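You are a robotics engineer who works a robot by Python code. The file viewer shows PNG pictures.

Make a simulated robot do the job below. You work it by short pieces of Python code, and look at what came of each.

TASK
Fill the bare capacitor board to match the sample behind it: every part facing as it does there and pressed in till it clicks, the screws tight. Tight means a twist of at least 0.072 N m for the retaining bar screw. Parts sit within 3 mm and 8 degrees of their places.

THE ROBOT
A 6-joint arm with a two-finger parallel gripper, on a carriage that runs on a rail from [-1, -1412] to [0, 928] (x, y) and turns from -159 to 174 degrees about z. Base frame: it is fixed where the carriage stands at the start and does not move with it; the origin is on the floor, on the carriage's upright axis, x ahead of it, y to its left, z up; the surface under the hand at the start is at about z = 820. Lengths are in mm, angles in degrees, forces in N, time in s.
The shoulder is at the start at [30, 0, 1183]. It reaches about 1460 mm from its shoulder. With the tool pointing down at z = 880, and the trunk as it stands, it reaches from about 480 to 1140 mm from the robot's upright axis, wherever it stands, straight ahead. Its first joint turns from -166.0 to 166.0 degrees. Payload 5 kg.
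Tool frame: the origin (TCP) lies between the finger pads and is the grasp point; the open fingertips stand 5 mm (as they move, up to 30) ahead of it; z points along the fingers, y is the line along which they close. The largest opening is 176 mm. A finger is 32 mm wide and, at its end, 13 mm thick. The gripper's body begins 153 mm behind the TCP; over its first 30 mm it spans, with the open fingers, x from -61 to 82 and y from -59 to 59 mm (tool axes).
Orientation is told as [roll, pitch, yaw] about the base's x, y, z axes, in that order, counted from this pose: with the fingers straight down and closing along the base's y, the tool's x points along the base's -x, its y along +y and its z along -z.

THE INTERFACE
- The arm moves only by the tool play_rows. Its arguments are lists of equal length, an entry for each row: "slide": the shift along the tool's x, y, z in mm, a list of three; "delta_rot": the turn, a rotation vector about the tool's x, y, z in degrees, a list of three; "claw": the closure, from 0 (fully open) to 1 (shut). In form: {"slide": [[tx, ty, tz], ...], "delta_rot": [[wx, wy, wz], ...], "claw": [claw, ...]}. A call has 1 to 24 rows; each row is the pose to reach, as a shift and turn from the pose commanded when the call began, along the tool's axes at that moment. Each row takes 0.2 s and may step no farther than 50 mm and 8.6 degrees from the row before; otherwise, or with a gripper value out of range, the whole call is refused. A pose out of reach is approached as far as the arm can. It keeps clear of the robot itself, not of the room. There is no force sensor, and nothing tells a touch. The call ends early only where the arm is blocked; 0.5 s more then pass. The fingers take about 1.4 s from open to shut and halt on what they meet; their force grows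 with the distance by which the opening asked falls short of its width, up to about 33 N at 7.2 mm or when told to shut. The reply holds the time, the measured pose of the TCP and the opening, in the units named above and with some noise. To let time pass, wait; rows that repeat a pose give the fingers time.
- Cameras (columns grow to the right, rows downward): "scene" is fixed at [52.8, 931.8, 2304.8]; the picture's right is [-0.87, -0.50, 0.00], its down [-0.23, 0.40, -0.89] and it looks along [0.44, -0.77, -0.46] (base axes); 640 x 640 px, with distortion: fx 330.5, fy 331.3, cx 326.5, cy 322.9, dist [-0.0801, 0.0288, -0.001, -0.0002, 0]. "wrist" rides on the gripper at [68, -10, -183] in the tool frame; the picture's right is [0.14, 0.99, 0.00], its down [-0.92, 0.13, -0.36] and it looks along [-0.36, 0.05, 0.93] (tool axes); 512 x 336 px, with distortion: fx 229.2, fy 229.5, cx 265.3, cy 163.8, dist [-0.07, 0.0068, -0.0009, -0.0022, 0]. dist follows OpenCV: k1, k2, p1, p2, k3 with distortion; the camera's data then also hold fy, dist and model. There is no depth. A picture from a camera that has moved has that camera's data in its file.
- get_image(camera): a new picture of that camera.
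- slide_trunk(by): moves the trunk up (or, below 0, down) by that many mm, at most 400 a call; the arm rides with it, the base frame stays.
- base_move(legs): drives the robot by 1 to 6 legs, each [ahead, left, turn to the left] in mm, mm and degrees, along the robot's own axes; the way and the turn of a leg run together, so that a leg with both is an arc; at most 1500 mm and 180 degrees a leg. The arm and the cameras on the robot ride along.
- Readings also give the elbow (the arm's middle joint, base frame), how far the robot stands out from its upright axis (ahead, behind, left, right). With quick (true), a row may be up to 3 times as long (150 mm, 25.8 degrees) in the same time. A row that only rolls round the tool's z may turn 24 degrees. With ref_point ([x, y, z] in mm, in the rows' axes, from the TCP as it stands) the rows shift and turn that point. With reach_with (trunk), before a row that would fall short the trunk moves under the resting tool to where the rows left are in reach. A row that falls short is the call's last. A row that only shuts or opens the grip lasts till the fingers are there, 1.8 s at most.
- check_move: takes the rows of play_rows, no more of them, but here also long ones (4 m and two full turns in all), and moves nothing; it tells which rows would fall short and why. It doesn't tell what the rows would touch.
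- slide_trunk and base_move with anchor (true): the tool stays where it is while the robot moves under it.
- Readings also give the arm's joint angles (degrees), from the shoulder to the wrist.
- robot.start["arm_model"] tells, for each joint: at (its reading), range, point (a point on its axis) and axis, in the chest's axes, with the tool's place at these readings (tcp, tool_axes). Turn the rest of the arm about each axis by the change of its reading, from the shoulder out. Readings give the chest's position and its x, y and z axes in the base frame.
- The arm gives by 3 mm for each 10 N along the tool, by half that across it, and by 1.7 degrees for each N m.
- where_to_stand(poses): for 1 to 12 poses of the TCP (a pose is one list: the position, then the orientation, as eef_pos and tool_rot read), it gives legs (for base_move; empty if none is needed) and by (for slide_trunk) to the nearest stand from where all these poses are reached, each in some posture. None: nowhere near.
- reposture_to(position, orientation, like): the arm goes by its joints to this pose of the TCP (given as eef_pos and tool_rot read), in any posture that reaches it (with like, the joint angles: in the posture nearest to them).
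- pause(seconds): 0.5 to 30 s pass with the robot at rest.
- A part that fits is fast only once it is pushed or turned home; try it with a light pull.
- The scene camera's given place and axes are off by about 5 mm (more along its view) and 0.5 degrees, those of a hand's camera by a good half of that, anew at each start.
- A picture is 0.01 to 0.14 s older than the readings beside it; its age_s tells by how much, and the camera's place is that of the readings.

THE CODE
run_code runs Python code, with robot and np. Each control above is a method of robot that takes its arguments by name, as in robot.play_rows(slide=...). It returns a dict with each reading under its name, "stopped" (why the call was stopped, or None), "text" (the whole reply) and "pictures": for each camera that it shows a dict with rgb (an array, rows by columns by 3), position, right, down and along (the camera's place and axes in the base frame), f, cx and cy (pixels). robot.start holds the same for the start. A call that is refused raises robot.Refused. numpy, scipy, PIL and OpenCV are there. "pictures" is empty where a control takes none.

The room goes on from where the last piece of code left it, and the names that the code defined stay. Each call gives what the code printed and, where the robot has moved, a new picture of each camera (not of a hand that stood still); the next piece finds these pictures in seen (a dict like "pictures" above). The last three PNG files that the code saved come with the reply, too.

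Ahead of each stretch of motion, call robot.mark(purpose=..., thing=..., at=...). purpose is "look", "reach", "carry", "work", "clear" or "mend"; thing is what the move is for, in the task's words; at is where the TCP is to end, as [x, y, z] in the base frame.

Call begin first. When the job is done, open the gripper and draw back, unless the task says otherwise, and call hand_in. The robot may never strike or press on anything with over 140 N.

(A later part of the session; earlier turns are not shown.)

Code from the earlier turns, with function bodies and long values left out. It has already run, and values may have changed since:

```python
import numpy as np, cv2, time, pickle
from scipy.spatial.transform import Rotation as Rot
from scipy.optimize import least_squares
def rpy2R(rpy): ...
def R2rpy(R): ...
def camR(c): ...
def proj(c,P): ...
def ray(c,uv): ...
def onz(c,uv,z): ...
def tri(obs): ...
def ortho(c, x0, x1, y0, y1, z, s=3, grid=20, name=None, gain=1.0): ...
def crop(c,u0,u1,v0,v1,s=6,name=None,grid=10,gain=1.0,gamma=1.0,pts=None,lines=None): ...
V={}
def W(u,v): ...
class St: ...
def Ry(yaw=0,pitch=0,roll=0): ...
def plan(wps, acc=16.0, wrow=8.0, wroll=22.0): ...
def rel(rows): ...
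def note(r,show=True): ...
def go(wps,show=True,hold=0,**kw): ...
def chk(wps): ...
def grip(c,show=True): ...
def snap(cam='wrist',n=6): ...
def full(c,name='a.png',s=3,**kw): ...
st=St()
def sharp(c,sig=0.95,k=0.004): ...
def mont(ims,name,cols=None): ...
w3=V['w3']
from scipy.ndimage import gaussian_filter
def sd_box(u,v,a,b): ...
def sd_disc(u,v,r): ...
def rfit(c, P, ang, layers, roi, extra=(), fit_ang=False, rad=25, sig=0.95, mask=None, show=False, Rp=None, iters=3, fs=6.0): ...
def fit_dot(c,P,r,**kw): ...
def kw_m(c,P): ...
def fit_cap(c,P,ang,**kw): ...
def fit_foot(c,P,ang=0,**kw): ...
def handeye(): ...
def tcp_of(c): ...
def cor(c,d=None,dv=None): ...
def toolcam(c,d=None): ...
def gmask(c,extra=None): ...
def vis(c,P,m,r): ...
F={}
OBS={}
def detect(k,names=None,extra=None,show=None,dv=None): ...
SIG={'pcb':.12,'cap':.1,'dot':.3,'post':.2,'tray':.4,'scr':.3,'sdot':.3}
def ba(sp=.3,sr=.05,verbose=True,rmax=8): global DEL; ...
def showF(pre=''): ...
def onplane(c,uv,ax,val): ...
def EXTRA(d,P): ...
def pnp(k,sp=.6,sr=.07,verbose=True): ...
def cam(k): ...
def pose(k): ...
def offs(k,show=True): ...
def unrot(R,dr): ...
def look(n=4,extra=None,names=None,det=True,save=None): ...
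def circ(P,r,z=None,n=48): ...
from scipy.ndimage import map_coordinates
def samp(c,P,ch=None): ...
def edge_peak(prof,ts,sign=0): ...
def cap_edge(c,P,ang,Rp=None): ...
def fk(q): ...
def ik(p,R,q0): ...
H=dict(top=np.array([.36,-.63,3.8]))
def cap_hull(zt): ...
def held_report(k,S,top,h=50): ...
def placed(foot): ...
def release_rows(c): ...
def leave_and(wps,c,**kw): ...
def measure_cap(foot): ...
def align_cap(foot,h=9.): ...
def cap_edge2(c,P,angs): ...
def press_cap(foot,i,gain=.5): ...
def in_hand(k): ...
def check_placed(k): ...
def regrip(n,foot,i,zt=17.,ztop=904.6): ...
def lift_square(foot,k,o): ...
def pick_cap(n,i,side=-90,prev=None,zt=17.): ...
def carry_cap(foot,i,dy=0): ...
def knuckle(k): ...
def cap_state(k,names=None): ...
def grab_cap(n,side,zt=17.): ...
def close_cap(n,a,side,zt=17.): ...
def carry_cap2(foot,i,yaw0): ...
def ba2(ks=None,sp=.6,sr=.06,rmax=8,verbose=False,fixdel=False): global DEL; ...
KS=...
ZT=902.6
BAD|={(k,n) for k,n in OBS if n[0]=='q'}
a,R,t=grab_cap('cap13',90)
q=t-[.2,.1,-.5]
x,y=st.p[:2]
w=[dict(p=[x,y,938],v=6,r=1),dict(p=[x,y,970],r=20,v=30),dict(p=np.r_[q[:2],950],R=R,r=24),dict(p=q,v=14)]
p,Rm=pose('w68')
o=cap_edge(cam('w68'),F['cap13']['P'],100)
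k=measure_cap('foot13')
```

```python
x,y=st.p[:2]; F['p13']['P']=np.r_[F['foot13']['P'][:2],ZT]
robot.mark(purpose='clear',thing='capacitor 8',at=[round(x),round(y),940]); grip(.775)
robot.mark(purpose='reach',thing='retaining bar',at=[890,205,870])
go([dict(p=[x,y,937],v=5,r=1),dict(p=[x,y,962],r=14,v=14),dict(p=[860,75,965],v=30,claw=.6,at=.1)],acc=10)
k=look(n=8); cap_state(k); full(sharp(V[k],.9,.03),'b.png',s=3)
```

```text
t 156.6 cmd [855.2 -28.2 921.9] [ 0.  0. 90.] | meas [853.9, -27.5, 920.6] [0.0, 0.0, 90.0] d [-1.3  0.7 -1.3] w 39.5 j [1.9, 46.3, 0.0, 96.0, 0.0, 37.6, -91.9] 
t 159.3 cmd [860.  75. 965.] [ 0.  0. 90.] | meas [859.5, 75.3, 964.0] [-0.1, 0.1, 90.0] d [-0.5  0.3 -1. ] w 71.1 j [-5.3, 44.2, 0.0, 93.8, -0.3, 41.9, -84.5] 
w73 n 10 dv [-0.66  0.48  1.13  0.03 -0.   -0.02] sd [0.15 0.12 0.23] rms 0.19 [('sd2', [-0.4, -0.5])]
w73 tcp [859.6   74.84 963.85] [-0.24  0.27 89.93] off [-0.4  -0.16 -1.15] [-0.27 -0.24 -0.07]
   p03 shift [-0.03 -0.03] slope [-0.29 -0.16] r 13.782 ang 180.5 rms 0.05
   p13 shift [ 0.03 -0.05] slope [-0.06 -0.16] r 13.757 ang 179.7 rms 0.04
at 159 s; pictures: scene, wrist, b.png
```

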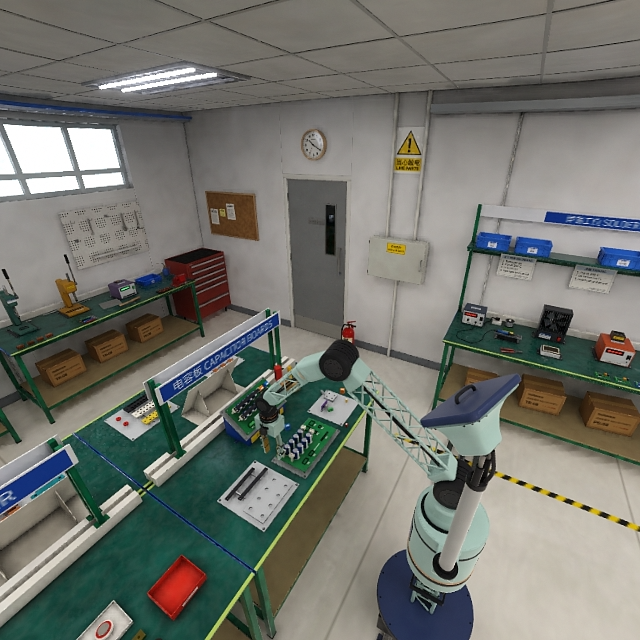

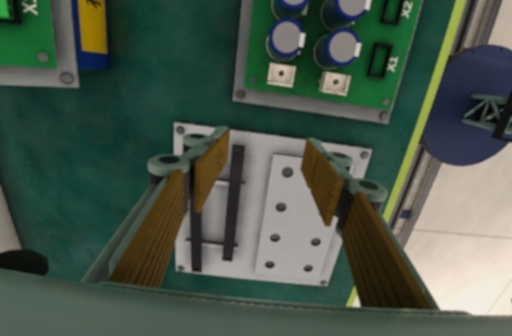

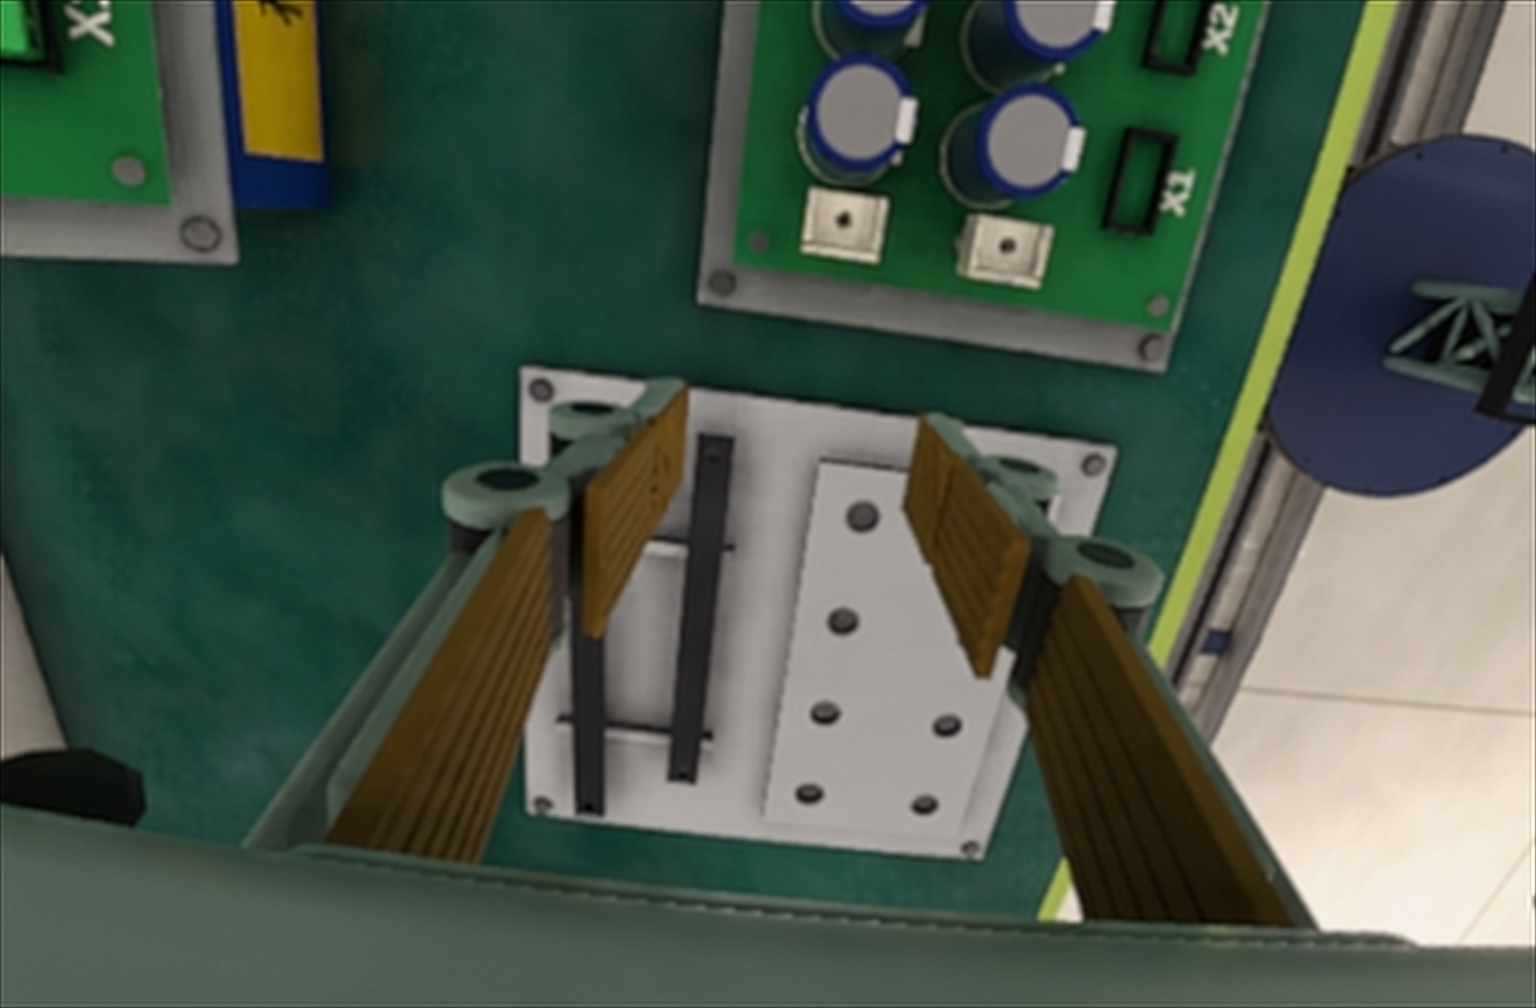

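```python
lib12=r'''
from scipy.spatial import ConvexHull
def box_pts(x,y,yaw,zt,L,Wd,T,Rb=None):
    R=Rot.from_euler('z',yaw,degrees=True).as_matrix() if Rb is None else Rb
    return np.array([[a*L/2,b*Wd/2,-c*T] for c in(0,1) for a,b in[(1,1),(-1,1),(-1,-1),(1,-1)]])@R.T+[x,y,zt]
BE=[(0,1),(1,2),(2,3),(3,0),(4,5),(5,6),(6,7),(7,4),(0,4),(1,5),(2,6),(3,7)]
def box_lines(B): return [[B[a]+(B[b]-B[a])*t for t in np.linspace(0,1,12)] for a,b in BE]
def sil_edges(c,B):
    q=(B-c['position'])@camR(c).T; h=ConvexHull(q[:,:2]/q[:,2:]).vertices
    return [(h[i],h[(i+1)%len(h)]) for i in range(len(h))]
def edge_fit(views,model,x0,free,edges='sil',feat=None,rng=(3.,2.,1.5,1.2),prior=None,gmin=4.,sign=0,end=1.8,step=1.5,fs=.15):
    # views: (cam,mask); model(x)-> corner array; edges: 'sil', 'top', 'both' or a list of index pairs
    x=np.array(x0,float); free=list(free)
    for R_ in rng:
        S=[]
        for c,m in views:
            B=model(x); top=[(0,1),(1,2),(2,3),(3,0)]
            E=sil_edges(c,B) if edges=='sil' else top if edges=='top' else (top+[e for e in sil_edges(c,B) if max(e)>3]) if edges=='both' else edges
            im=c.setdefault('_f',{}).get(feat)
            if im is None: im=np.asarray(c['rgb'],float) if feat is None else feat(np.asarray(c['rgb'],float))[...,None]; c['_f'][feat]=im
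            cen=proj(c,B.mean(0) if edges=='sil' else B[:4].mean(0)); rec=[]
            for a,b in E:
                Lp=np.linalg.norm(proj(c,B[a])-proj(c,B[b]))
                if Lp<2*end+.5 or Lp>900: continue
                for t in np.linspace(end/Lp,1-end/Lp,max(2,int(Lp/step))):
                    P=B[a]+(B[b]-B[a])*t; uv=proj(c,P); d=proj(c,P+(B[b]-B[a])*1e-3)-uv; n=np.array([d[1],-d[0]]); n/=np.linalg.norm(n)
                    if n@(uv-cen)<0: n=-n
                    if not(4<uv[0]<im.shape[1]-5 and 4<uv[1]<im.shape[0]-5) or (m is not None and not m[int(round(uv[1])),int(round(uv[0]))]): continue
                    rec.append((a,b,t,uv,n))
            if not rec: continue
            ts=np.arange(-R_-1.2,R_+1.21,.15); UV=np.array([r[3] for r in rec])[:,None]+np.array([r[4] for r in rec])[:,None]*ts[None,:,None]
            pr=np.stack([map_coordinates(im[...,i],[UV[...,1],UV[...,0]],order=3,mode='nearest') for i in range(im.shape[2])],-1)
            G=np.gradient(gaussian_filter(pr,(0,2,0),mode='nearest'),ts,axis=1); G=np.linalg.norm(G,axis=2) if not sign else G.sum(2)*sign
            keep=[]; tg=[]
            for j,g in enumerate(G):
                i=np.argmax(g[8:-8])+8
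                if g[i]<gmin or g[i]<g[i-1] or g[i]<g[i+1]: continue
                w=np.clip(g-.7*g[i],0,None); a_=b_=i
                while a_>0 and w[a_-1]>0: a_-=1
                while b_<len(g)-1 and w[b_+1]>0: b_+=1
                keep.append(rec[j]); tg.append(rec[j][3]+rec[j][4]*np.sum(w[a_:b_+1]*ts[a_:b_+1])/np.sum(w[a_:b_+1]))
            if keep: S.append((c,np.array([r[0] for r in keep]),np.array([r[1] for r in keep]),np.array([r[2] for r in keep])[:,None],np.array([r[4] for r in keep]),np.array(tg)))
        def res(z,parts=False):
            y=x.copy(); y[free]=z; B=model(y); r=[np.sum((proj(c,B[a]+(B[b]-B[a])*t)-tg)*n,1) for c,a,b,t,n,tg in S]
            if parts: return r
            if prior: r.append(np.array([(y[i]-v)/s*fs for i,(v,s) in prior.items()]))
            return np.concatenate(r)
        o=least_squares(res,x[free],loss='cauchy',f_scale=fs*max(1,R_/1.2)**2); x[free]=o.x
    r=res(o.x,True); return x,[(len(a),round(float(np.median(np.abs(a))),2),round(float(np.median(a)),2)) for a in r]
def vw(k,extra=None): c=cam(k); return c,gmask(c,extra)
def show_box(ks,B,pad=8,s=None,size=480,gamma=.8,lines=None,raw=False):
    ims=[]
    for k in ks:
        c=cam(k) if isinstance(k,str) else k; uv=proj(c,B); u0,v0=uv.min(0)-pad; u1,v1=uv.max(0)+pad; sc=s or size/max(u1-u0,v1-v0)
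        ims.append(crop(sharp(c,.9,.03),u0,u1,v0,v1,s=sc,grid=0,gamma=gamma,lines=None if raw else (box_lines(B) if lines is None else lines)))
    return ims
'''
open('lib12.py','w').write(lib12); exec(lib12)
for n in ['p01','p02','p11','p12','p03','p13','p00','p10']: F[n]['use']=True
for k in ['w34','w49']: pass
KS+=['w68','w69','w73']; ba2(KS,verbose=True); print(toolcam(w3)['position']); showF('foot'); showF('post'); showF('p0'); showF('p1')
bm=lambda x:box_pts(*x)
BARS=[]
for x0 in [[892,207,90,845,208,18,5],[951,243,91.5,845,208,18,5]]:
    ks=['w3','w4','w5','w6','w12','w68','w73']
    x,r=edge_fit([vw(k,cap_hull(8) if V[k]['claw']>.99 else None) for k in ks],bm,x0,range(7),rng=(4,3,2,1.2,1.2),sign=1); print(np.round(x,2),r); BARS.append(x)
mont(show_box(['w3','w4','w5','w73'],bm(BARS[0]),size=700),'a.png',2)
```

```text
views 31 obs 245 rms 0.094 DEL [-0.75  2.44  2.27 -0.05  0.01  0.12] +- [0.17 0.55 1.2  0.04 0.03 0.03] dv sd [0.52 0.64 0.44 0.01 0.02 0.03]
[]
[  64.82067235  -10.17452527 -182.3694242 ]
foot00 [ 798.34 -153.67  852.58] [0.21 0.18 1.33] 2
foot01 [ 798.37 -111.54  852.56] [0.17 0.19 1.33] 9
foot02 [798.43 -69.65 852.59] [0.16 0.17 1.33] 39
foot03 [798.47 -27.66 852.56] [0.16 0.16 1.33] 48
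foot10 [ 854.34 -153.71  852.55] [0.2  0.18 1.33] 3
foot11 [ 854.39 -111.59  852.58] [0.16 0.17 1.33] 32
foot12 [854.45 -69.71 852.57] [0.16 0.17 1.33] 27
foot13 [854.49 -27.72 852.56] [0.16 0.16 1.33] 53
post00 [ 798.31 -186.65  902.79] [0.18 0.23 1.33] 29
post01 [798.65   5.29 902.72] [0.17 0.18 1.33] 12
post10 [ 854.28 -186.68  902.78] [0.18 0.21 1.33] 30
post11 [854.58   5.25 902.76] [0.16 0.17 1.34] 25
p00 [ 798.41 -153.58  902.56] [ 6.19  5.75 19.55] 6
p01 [ 798.49 -111.64  902.56] [ 6.18  1.75 19.55] 4
p02 [798.5  -69.82 902.56] [ 6.18  2.27 19.55] 4
p03 [798.46 -27.66 902.56] [ 5.7   3.1  19.55] 1
p10 [ 854.24 -153.7   902.6 ] [0.2 0.2 0.2] 0
p11 [ 854.44 -111.73  902.56] [ 0.87  1.76 19.55] 4
p12 [854.57 -69.95 902.56] [ 0.86  2.25 19.55] 4
p13 [854.29 -27.67 902.6 ] [0.2 0.2 0.2] 0
[894.66 208.08  89.72 844.1  207.12  17.15   5.75] [(171, 0.08, 0.05), (189, 0.15, 0.08), (217, 0.08, -0.01), (255, 0.14, 0.02), (183, 0.11, -0.09), (100, 0.2, 0.04), (154, 0.11, 0.06)]
[950.39 241.9   91.69 843.99 207.1   17.25   5.3 ] [(162, 0.15, 0.09), (179, 0.16, 0.07), (204, 0.08, 0.05), (237, 0.08, -0.01), (249, 0.12, -0.08), (44, 0.34, -0.16), (33, 0.37, 0.36)]
at 159 s; pictures: a.png
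```

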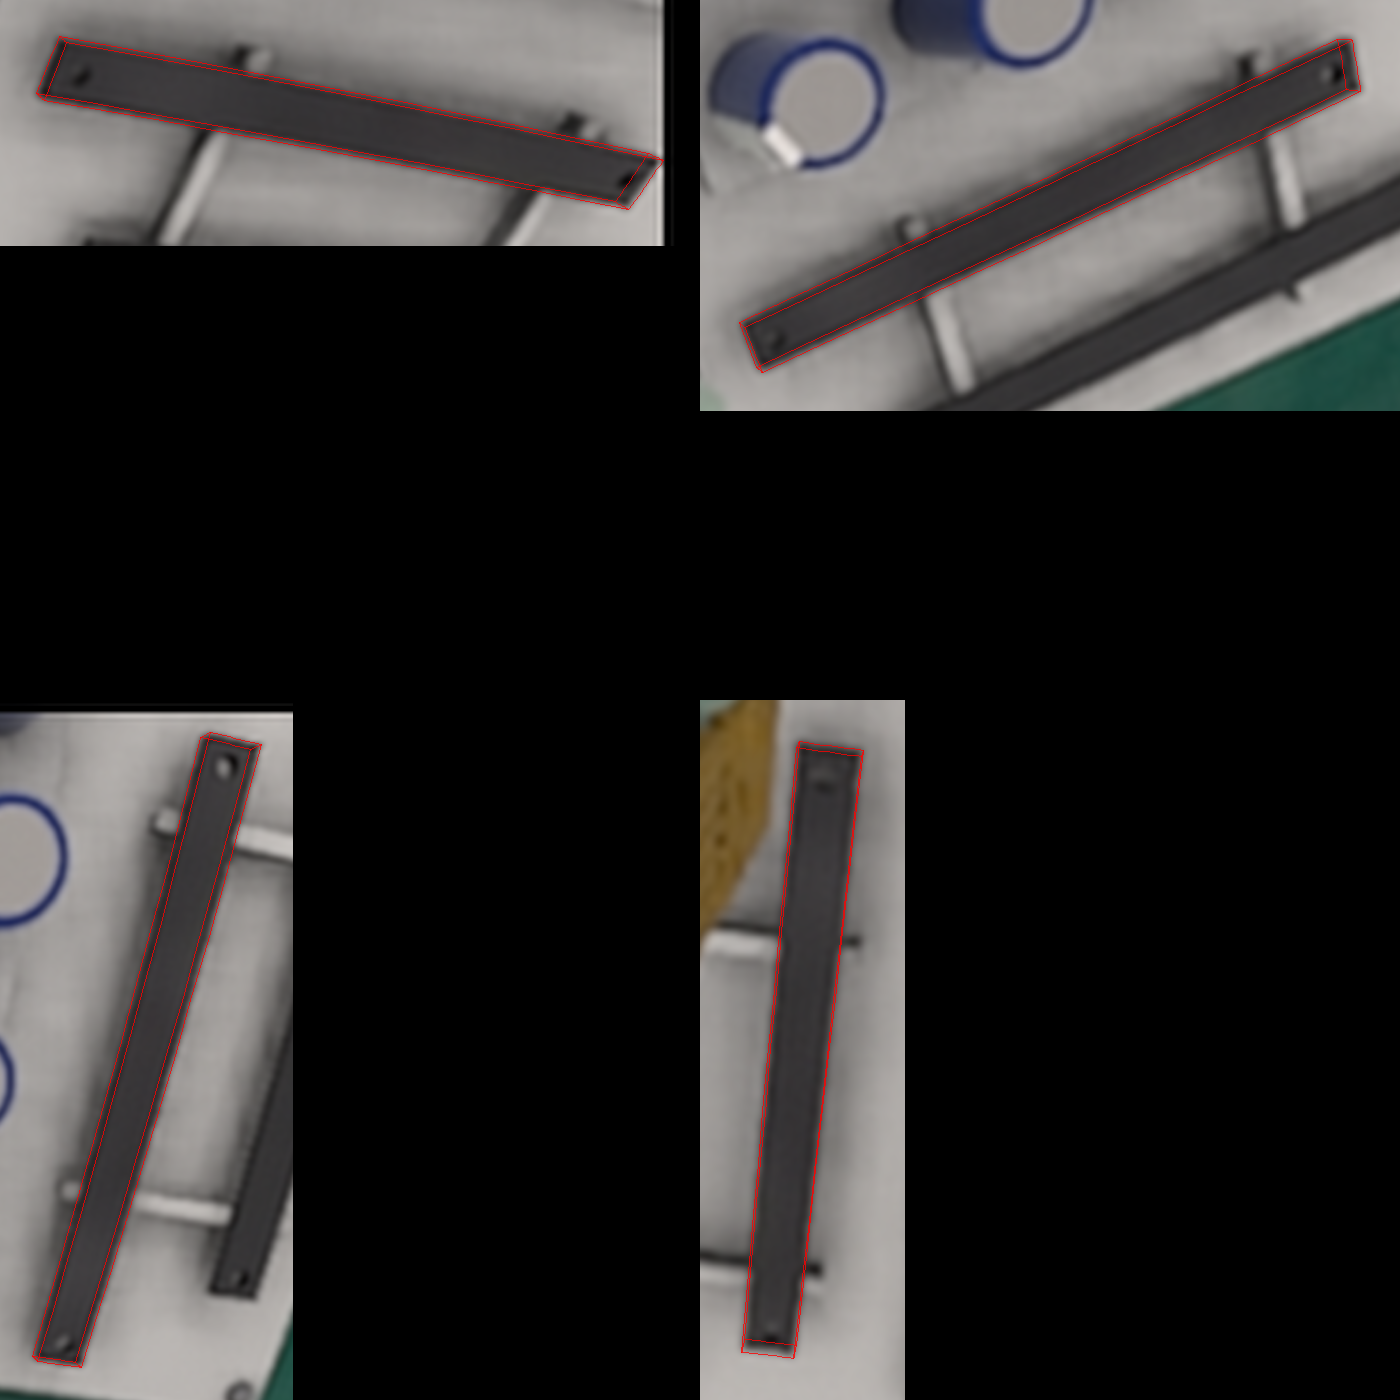

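```python
for n in F:
    if F[n]['g']=='hole': F[n]['use']=True
ZT=902.6
def bar_hull(zt): return [[x,y,z] for x in(-108,108) for y in(-12,12) for z in(zt-1,zt+7)]
b=BARS[0]; R=Ry(b[2]); t=np.r_[b[:2],864.6]-R@np.array([0,-.3,0]); q=t-[-.5,0,-1.0]
robot.mark(purpose='reach',thing='retaining bar 1',at=t.round(1).tolist())
go([dict(p=np.r_[q[:2],925],R=R,r=25,claw=.83,at=0),dict(p=np.r_[q[:2],885],v=20,r=1),dict(p=q,v=8)],acc=10)
k=look(n=4); full(sharp(V[k],.9,.03),'b.png',s=3)
x,r=edge_fit([vw(k)],bm,BARS[0],[0,1,2],sign=1); print(np.round(x,2),r)
```

```text
t 161.9 cmd [894.9 208.1 865.6] [ 0.   0.  89.7] | meas [895.1, 210.7, 863.8] [-0.1, 0.0, 90.0] d [ 0.2  2.6 -1.8] w 29.4 j [-13.7, 54.0, 0.0, 85.9, -0.2, 40.1, -76.1] 
w74 n 3 dv [ 0.15 -0.82  0.01 -0.02  0.01  0.03] sd [0.31 0.22 0.48] rms 0.54 [('c00', [1.2, 0.1])]
w74 tcp [894.46 210.07 863.73] [-6.e-02  8.e-02  9.e+01] off [-0.4   1.98 -1.87] [-0.08 -0.06  0.28]
[894.93 208.6   89.84 844.1  207.12  17.15   5.75] [(306, 0.19, -0.19)]
at 162 s; pictures: scene, wrist, b.png
```

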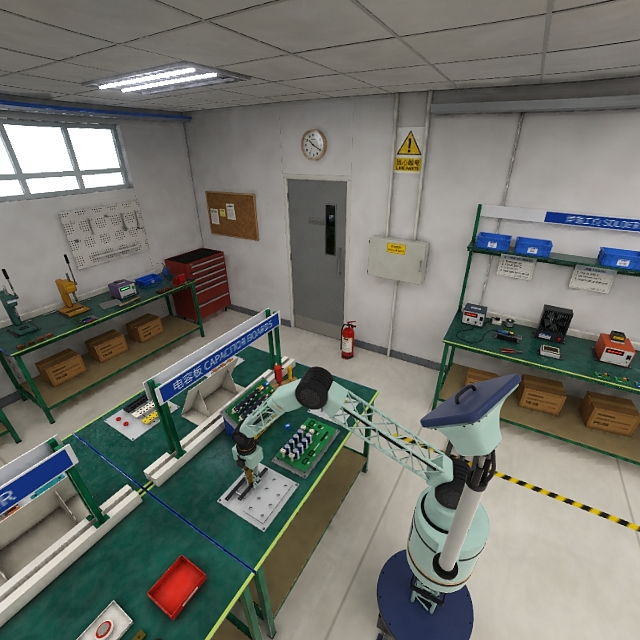

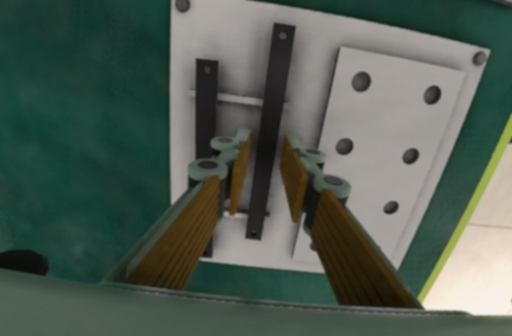

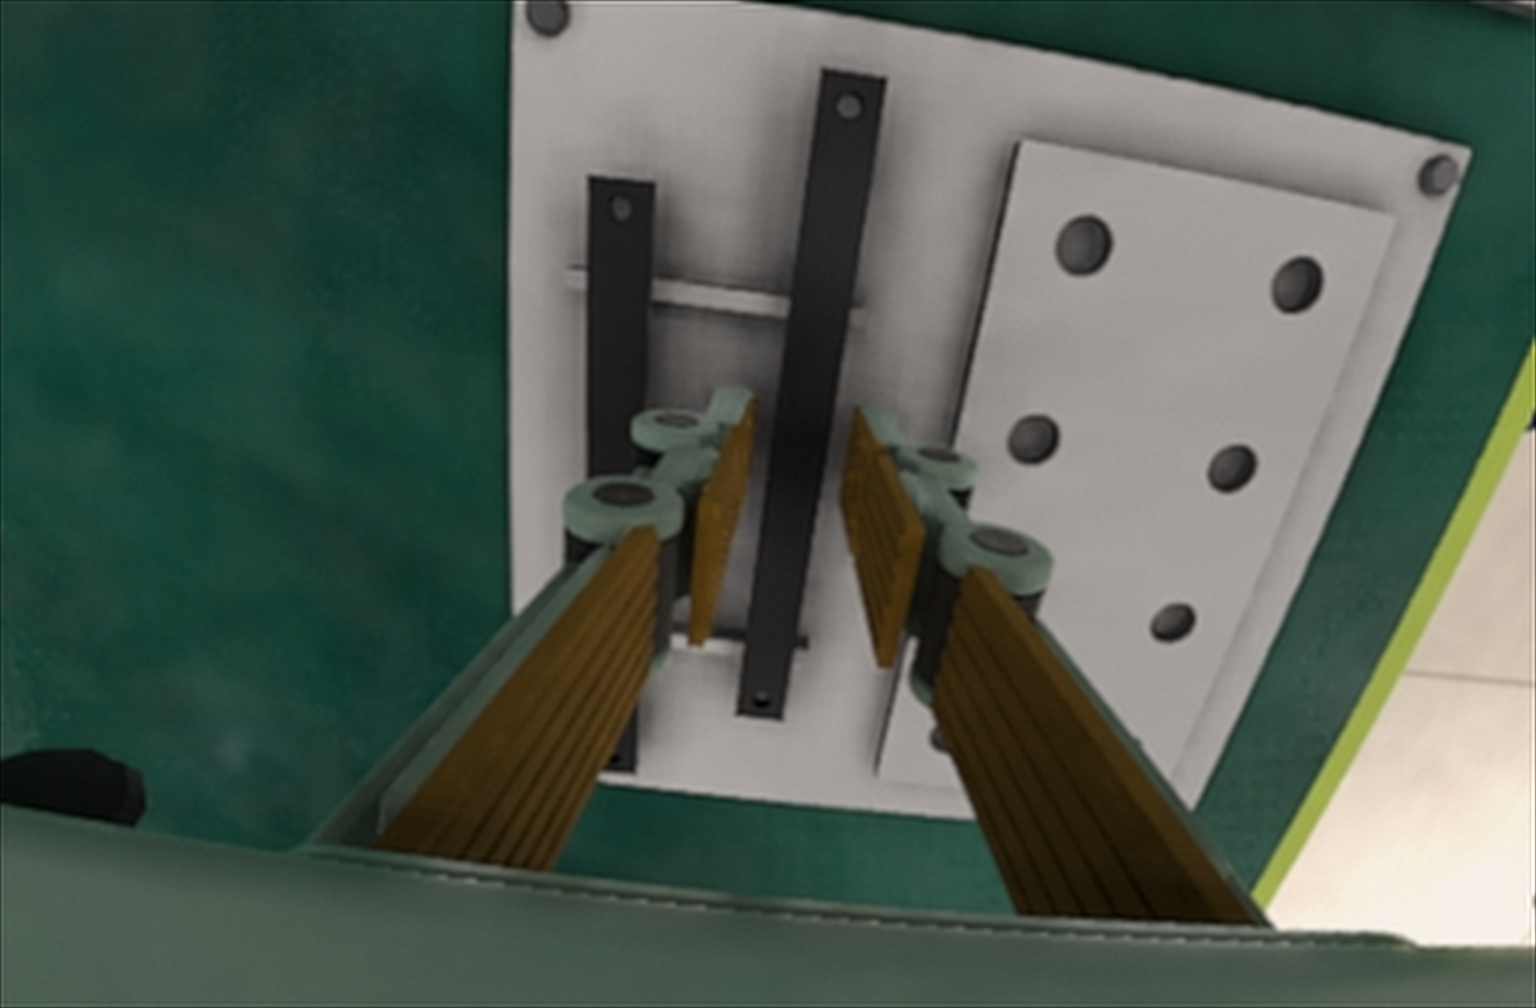

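```python
grip(1.0)
k=look(n=4,extra=bar_hull(20)); p,R=pose(k)
def bar_in_hand(k,x0):
    tc=toolcam(V[k]); m=gmask(V[k])
    mdl=lambda x:box_pts(0,0,0,0,207.3,17.3,5.5,Rb=np.eye(3))@(Rot.from_euler('z',x[2],degrees=True).as_matrix()@np.diag([1,-1,-1.])).T+[x[0],x[1],x[3]]
    x,r=edge_fit([(tc,m)],mdl,x0,[0,1,2],sign=1,rng=(2.5,1.5,1.2))
    o=fit_dot(tc,[x[0]+96,x[1]+96*np.radians(x[2]),x[3]+1.5],2.9); print('bar in hand',np.round(x,2),r,'hole',np.round(o['P'],2),round(o['rms'],1))
    return x,mdl,o['P']
P0=R.T@(np.r_[BARS[0][:2],844.1]-p); print(P0)
xb,mdl,hole=bar_in_hand(k,[P0[0],-.3,0,P0[2]])
mont(show_box([toolcam(V[k])],mdl(xb),size=900),'a.png')
```

```text
t 162.7 cmd [894.9 208.1 865.6] [ 0.   0.  89.7] | meas [895.1, 210.7, 863.9] [-0.1, 0.1, 89.5] d [ 0.2  2.6 -1.7] w 18.0 j [-13.7, 54.0, 0.0, 85.9, -0.2, 40.0, -75.7] 
w75 n 2 dv [ 0.62 -0.35 -0.19 -0.01  0.01 -0.02] sd [0.38 0.28 0.46] rms 0.41 [('h11', [-0.6, -0.4])]
w75 tcp [894.74 209.64 864.85] [-1.200e-01  4.000e-02  8.942e+01] off [-0.12  1.56 -0.75] [-0.04 -0.12 -0.3 ]
[ 1.54998741  0.10712737 20.7558076 ]
bar in hand [ 1.57 -0.07  0.04 20.76] [(192, 0.2, -0.19)] hole [97.21 -0.44 22.26] 1.6
at 163 s; pictures: scene, wrist, a.png
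```

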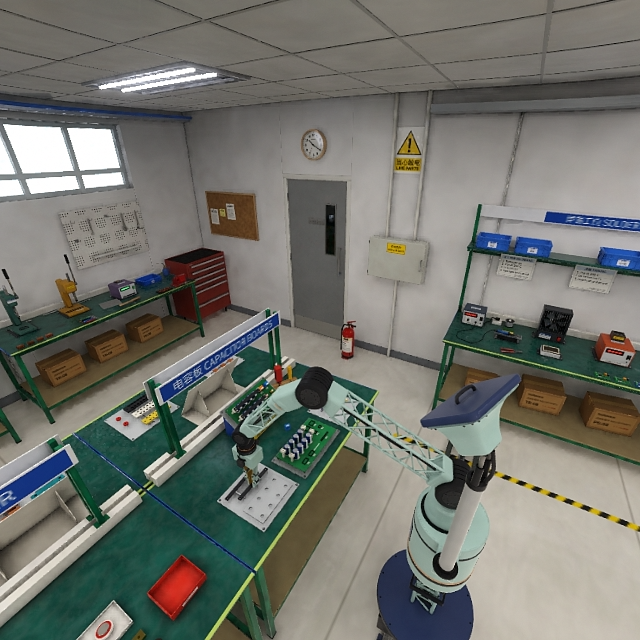

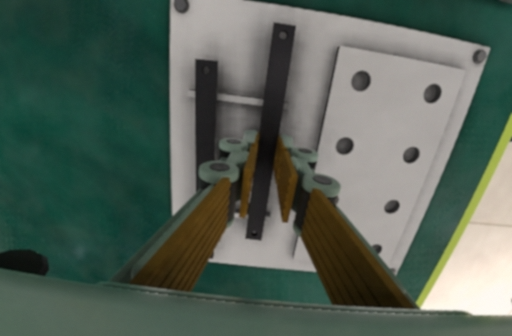

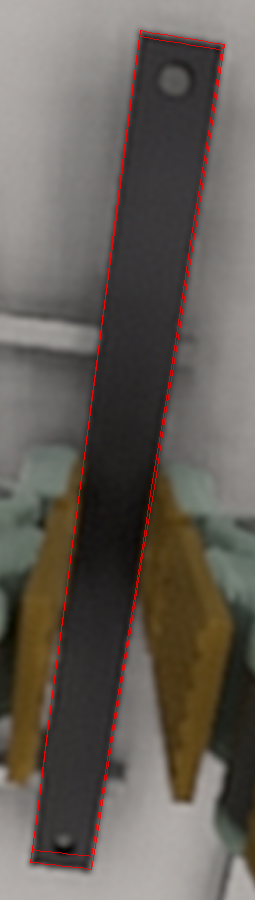

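```python
def bar_target(i):
    A=F['post%d0'%i]['P']; B=F['post%d1'%i]['P']; return (A+B)/2, np.degrees(np.arctan2(*(B-A)[1::-1]))
C,ya=bar_target(0); print(C,ya)
hb=np.array([xb[0],-.25,xb[3]+5.8]); Rt=Ry(ya); t=C+[0,0,13]-Rt@hb; q=t-[-.5,0,-1]
robot.mark(purpose='carry',thing='retaining bar 1',at=(t-[0,0,13]).round(1).tolist())
go([dict(p=[st.p[0],st.p[1],st.p[2]+10],v=10,r=1),dict(p=[st.p[0],st.p[1],968],r=30,v=32),dict(p=np.r_[q[:2],968],R=Rt,r=12,v=40),dict(p=q,v=8)],acc=10)
def bar_report(k,i):
    global xb
    xb,mdl,hole=bar_in_hand(k,xb); p,R=pose(k); out=[]
    for s,j in[(1,0),(-1,1)]:
        P=p+R@np.array([xb[0]+s*96,xb[1]-.15+s*96*np.radians(xb[2]),xb[3]+5.8]); out.append(P-F['post%d%d'%(i,j)]['P'])
    print('ends - posts',np.round(out,2)); return np.array(out)
k=look(n=6,extra=bar_hull(20)); E=bar_report(k,0); full(sharp(V[k],.9,.03),'b.png',s=3)
```

```text
[798.47725768 -90.67950626 902.75388762] 89.8982733427367
t 166.7 cmd [798.7 -89.1 943.3] [ 0.   0.  89.9] | meas [797.4, -89.4, 942.0] [0.1, -0.3, 90.0] d [-1.3 -0.3 -1.3] w 0.1 j [6.7, 42.0, 0.0, 103.1, 0.4, 35.0, -97.1] 
w76 n 6 dv [-0.98 -0.55 -0.39 -0.05  0.02  0.01] sd [0.13 0.11 0.33] rms 0.35 [('dot11', [1.0, -0.5])]
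w76 tcp [797.   -89.54 942.39] [ 3.000e-02 -2.700e-01  8.996e+01] off [-1.73 -0.42 -0.92] [0.27 0.03 0.06]
bar in hand [ 4.49  1.12 -1.19 20.76] [(45, 0.14, -0.05)] hole [98.61  0.72 22.26] 6.0
ends - posts [[-0.38 -3.25 12.57]
 [-4.56 -3.19 13.54]]
at 167 s; pictures: scene, wrist, b.png
```

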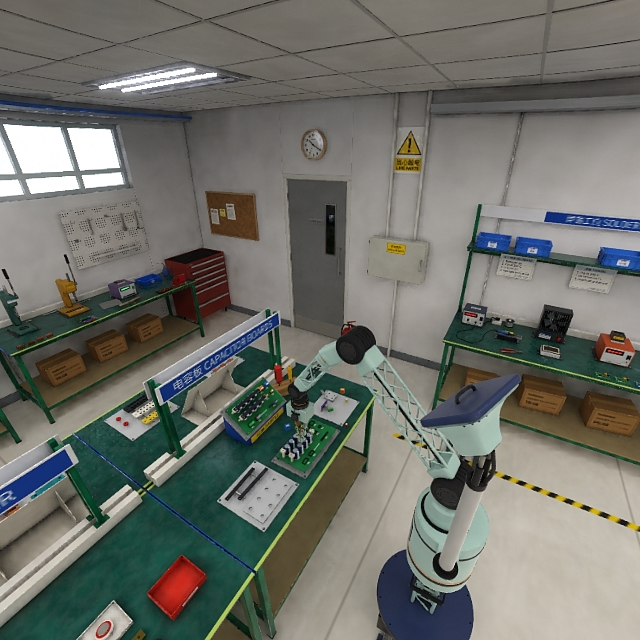

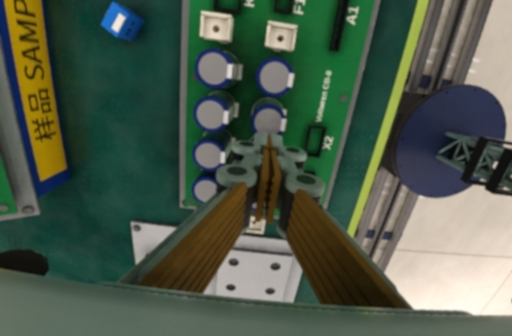

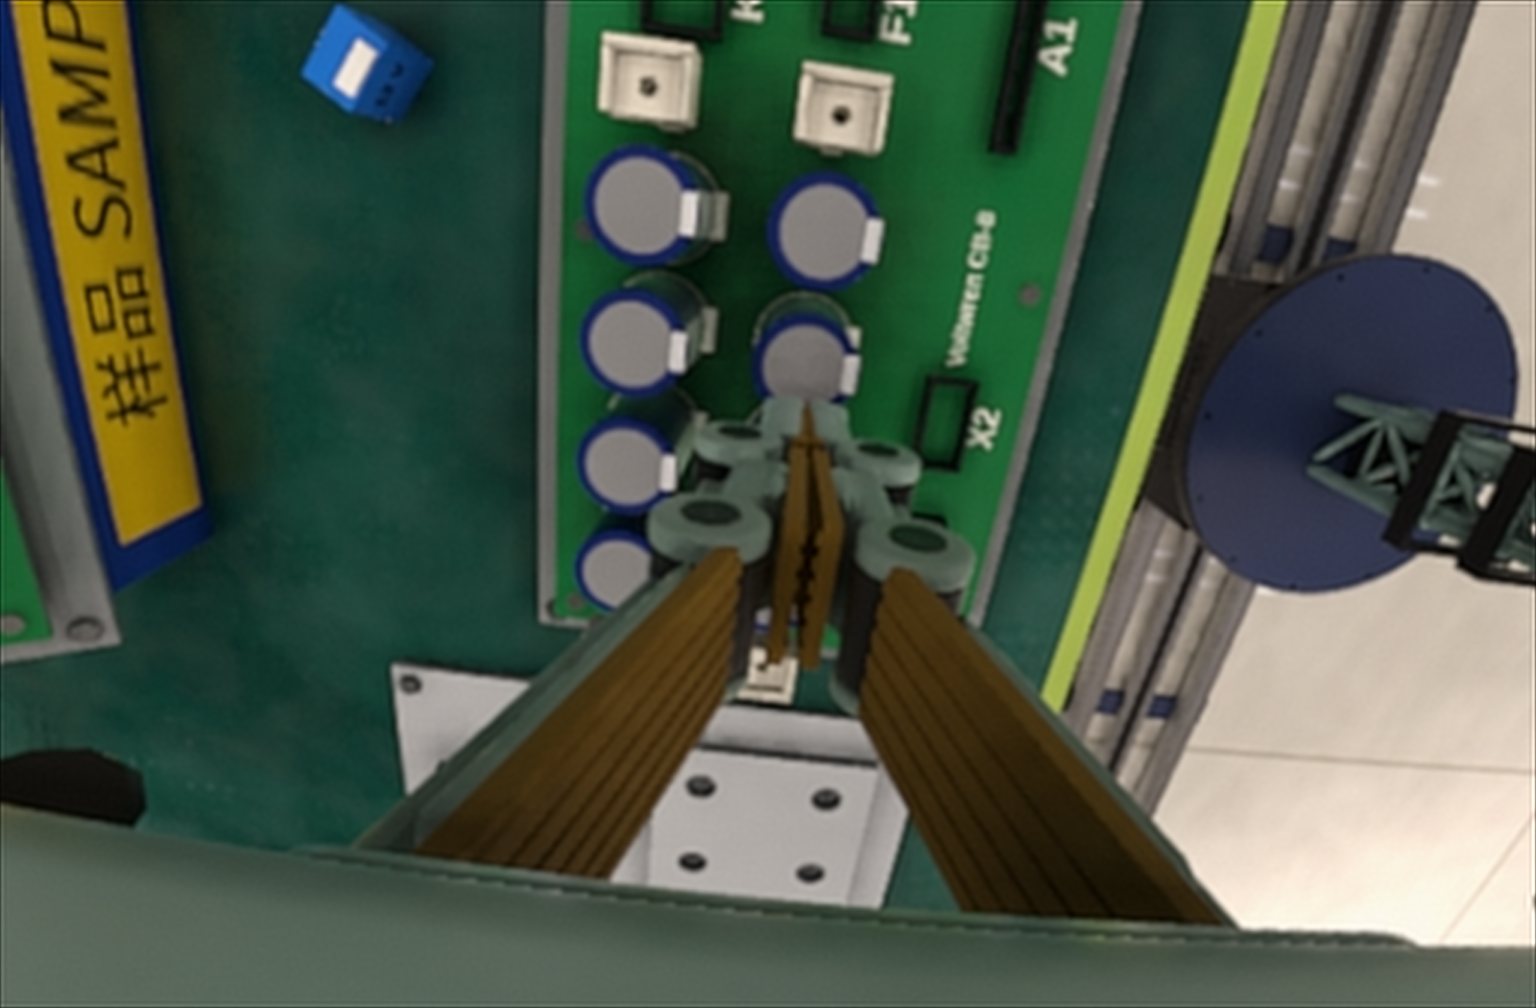

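```python
V['s2']=snap('scene',12)
mont([crop(V[k],215,310,440,540,s=8,grid=0) for k in ['s1','s2']],'a.png')
cap_state('w76'); check_placed('w76')
```

```text
p00 shift [-0.21 -0.14] slope [-0.04  0.01] r 13.785 ang 179.3 rms 0.04
   p10 shift [ 0.06 -0.06] slope [0.21 0.01] r 13.777 ang 179.3 rms 0.05
   p11 shift [-0.05  0.01] slope [0.21 0.2 ] r 13.788 ang 178.7 rms 0.04
   p00 n 29 shift [-0.2  -0.14] (1.5 mm raised would read [-0.06  0.01] ) res 0.05 ang 179.3
   p01 n 13 shift [-0.18 -0.14] (1.5 mm raised would read [-0.06  0.29] ) res 0.02 ang 
   p10 n 29 shift [ 0.08 -0.07] (1.5 mm raised would read [0.32 0.01] ) res 0.03 ang 179.3
   p11 n 29 shift [-0.03  0.01] (1.5 mm raised would read [0.32 0.29] ) res 0.04 ang 178.7
   p12 n 10 shift [-0.09  0.22] (1.5 mm raised would read [0.32 0.58] ) res 0.06 ang
at 167 s; pictures: a.png
```

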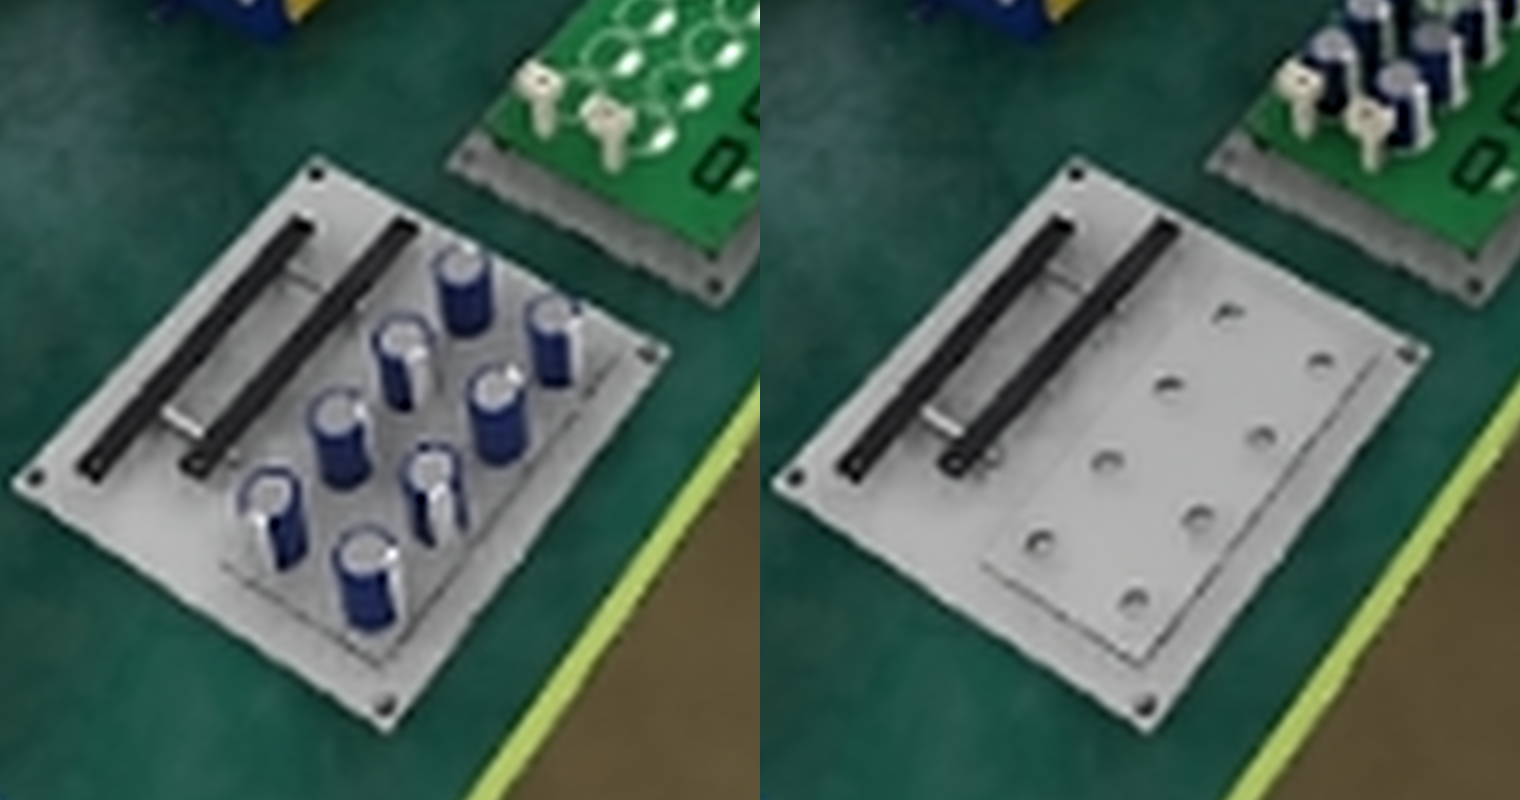

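```python
cm=lambda x:box_pts(x[0],x[1],90,x[2],x[3],x[4],x[5])
ks=['w3','w36','w54','w62','w64','w73','w63']
x,r=edge_fit([vw(k,cap_hull(10) if V[k]['claw']>.99 else None) for k in ks],cm,[854.5,7,909,20,25,10],range(6),sign=-1); print('cradle',np.round(x,2),r)
mont(show_box(['w3','w36','w63','w73'],cm(x),size=400),'a.png',4)
b=BARS[0]; R=Ry(b[2]); t=np.r_[b[:2],860.6]-R@np.array([0,-.3,0]); q=t-[-.3,1,-1.2]
robot.mark(purpose='mend',thing='retaining bar 1 (grip anew)',at=t.round(1).tolist())
go([dict(p=[st.p[0],st.p[1]+10,962],v=20,r=10,claw=.83,at=0),dict(p=np.r_[q[:2],950],R=R,r=30),dict(p=np.r_[q[:2],885],v=24,r=1),dict(p=q,v=8)],acc=12)
k=look(n=4); full(sharp(V[k],.9,.03),'b.png',s=2)
x,r=edge_fit([vw(k)],bm,BARS[0],[0,1,2],sign=1); print(np.round(x,2),r)
x,r=edge_fit([vw('w74')],bm,BARS[1],[0,1,2],sign=1); print(np.round(x,2),r)
x,r=edge_fit([vw(k)],bm,BARS[1],[0,1,2],sign=1); print(np.round(x,2),r)
```

```text
cradle [854.71   7.   907.62  19.8   25.39  16.45] [(53, 0.08, 0.06), (73, 0.06, -0.01), (69, 0.09, -0.03), (63, 0.13, -0.0), (63, 0.34, 0.33), (61, 0.24, -0.24), (68, 0.12, 0.07)]
t 170.3 cmd [894.7 207.1 861.8] [ 0.   0.  89.7] | meas [895.5, 208.7, 861.1] [0.0, 0.0, 89.9] d [ 0.8  1.6 -0.7] w 30.0 j [-13.5, 54.3, 0.0, 85.8, 0.0, 39.9, -76.4] 
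w77 n 2 dv [ 0.23 -0.36 -0.2  -0.02 -0.   -0.  ] sd [0.39 0.28 0.45] rms 0.27 []
w77 tcp [894.79 208.   859.91] [-6.00e-02  0.00e+00  8.98e+01] off [ 0.13  0.92 -1.89] [-0.   -0.06  0.08]
[894.14 207.84  88.63 844.1  207.12  17.15   5.75] [(298, 0.17, -0.14)]
[950.81 242.65  91.61 843.99 207.1   17.25   5.3 ] [(92, 0.08, -0.05)]
[949.99 241.92  91.61 843.99 207.1   17.25   5.3 ] [(88, 0.07, 0.0)]
at 170 s; pictures: scene, wrist, a.png, b.png
```

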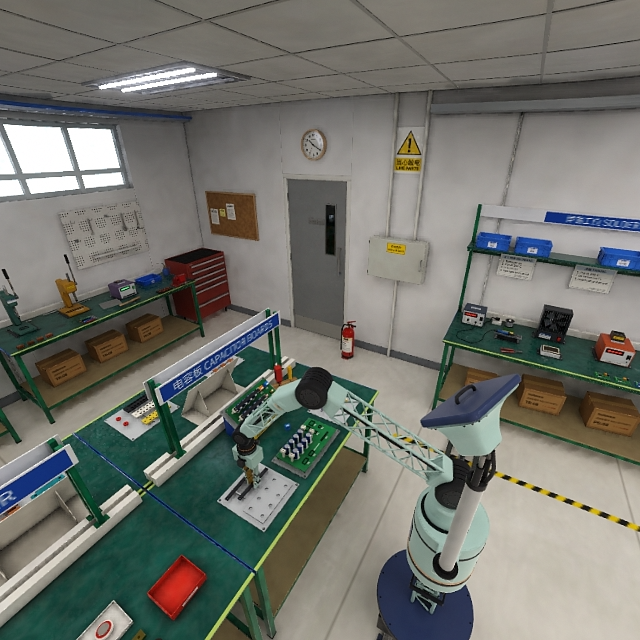

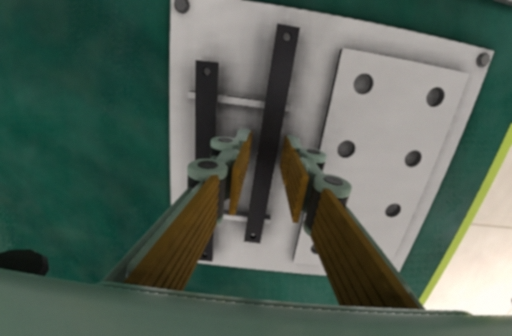

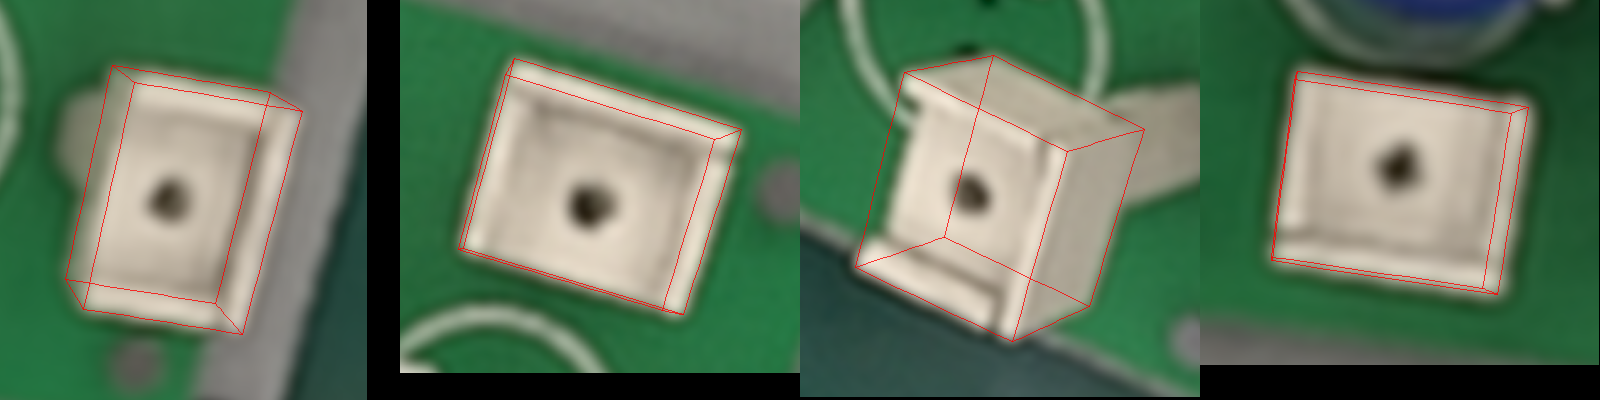

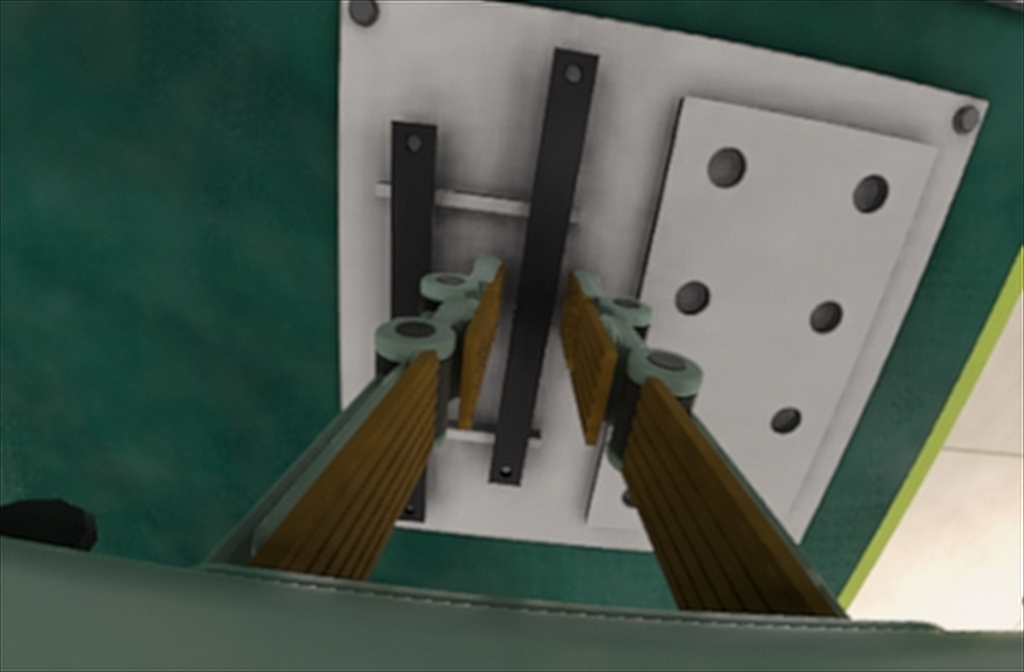

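```python
BARS[0][:3]=[894.4,208.0,88.7]
grip(1.0)
k=look(n=3,extra=bar_hull(16)); p,R=pose(k); P0=R.T@(np.r_[BARS[0][:2],844.1]-p); print(P0)
xb,mdl,hole=bar_in_hand(k,[P0[0],-.3,0,P0[2]])
robot.mark(purpose='carry',thing='retaining bar 1',at=[798.5,-90.7,928])
go([dict(p=st.p+[0,0,16],v=8)],acc=8)
k=look(n=3,extra=bar_hull(16)); xb2,mdl,hole=bar_in_hand(k,xb)
mont(show_box([toolcam(V[k])],mdl(xb2),size=900),'a.png')
```

```text
t 171.0 cmd [894.7 207.1 861.8] [ 0.   0.  89.7] | meas [895.5, 208.4, 861.0] [0.0, 0.0, 89.9] d [ 0.8  1.3 -0.8] w 18.0 j [-13.5, 54.3, 0.0, 85.8, 0.0, 39.9, -76.4] 
w78 n 3 dv [ 0.64 -0.53 -0.12 -0.02  0.01 -0.01] sd [0.34 0.23 0.44] rms 0.37 [('c00', [0.6, 0.2]), ('h11', [-0.6, -0.2])]
w78 tcp [895.17 207.51 859.88] [-4.00e-02  1.00e-02  8.98e+01] off [ 0.51  0.43 -1.92] [-0.02 -0.04  0.08]
[-0.48948556  0.78558934 15.78284264]
bar in hand [ 0.04 -0.2  -0.   15.78] [(196, 0.12, -0.11)] hole [95.71 -0.41 17.28] 1.4
t 172.1 cmd [894.7 207.1 877.8] [ 0.   0.  89.7] | meas [894.8, 206.9, 878.1] [-0.1, 0.0, 89.9] d [ 0.1 -0.2  0.3] w 18.0 j [-13.5, 53.2, 0.0, 85.7, 0.0, 41.0, -76.4] 
w79 n 4 dv [ 0.49 -0.21 -0.3  -0.01  0.    0.  ] sd [0.28 0.22 0.46] rms 0.33 [('c00', [0.6, 0.3])]
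w79 tcp [896.18 207.68 878.09] [-6.000e-02 -7.000e-02  8.979e+01] off [1.52 0.6  0.29] [ 0.07 -0.06  0.07]
bar in hand [-0.   -0.22  0.03 15.78] [(198, 0.08, -0.01)] hole [95.68 -0.37 17.28] 2.0
at 172 s; pictures: scene, wrist, a.png
```

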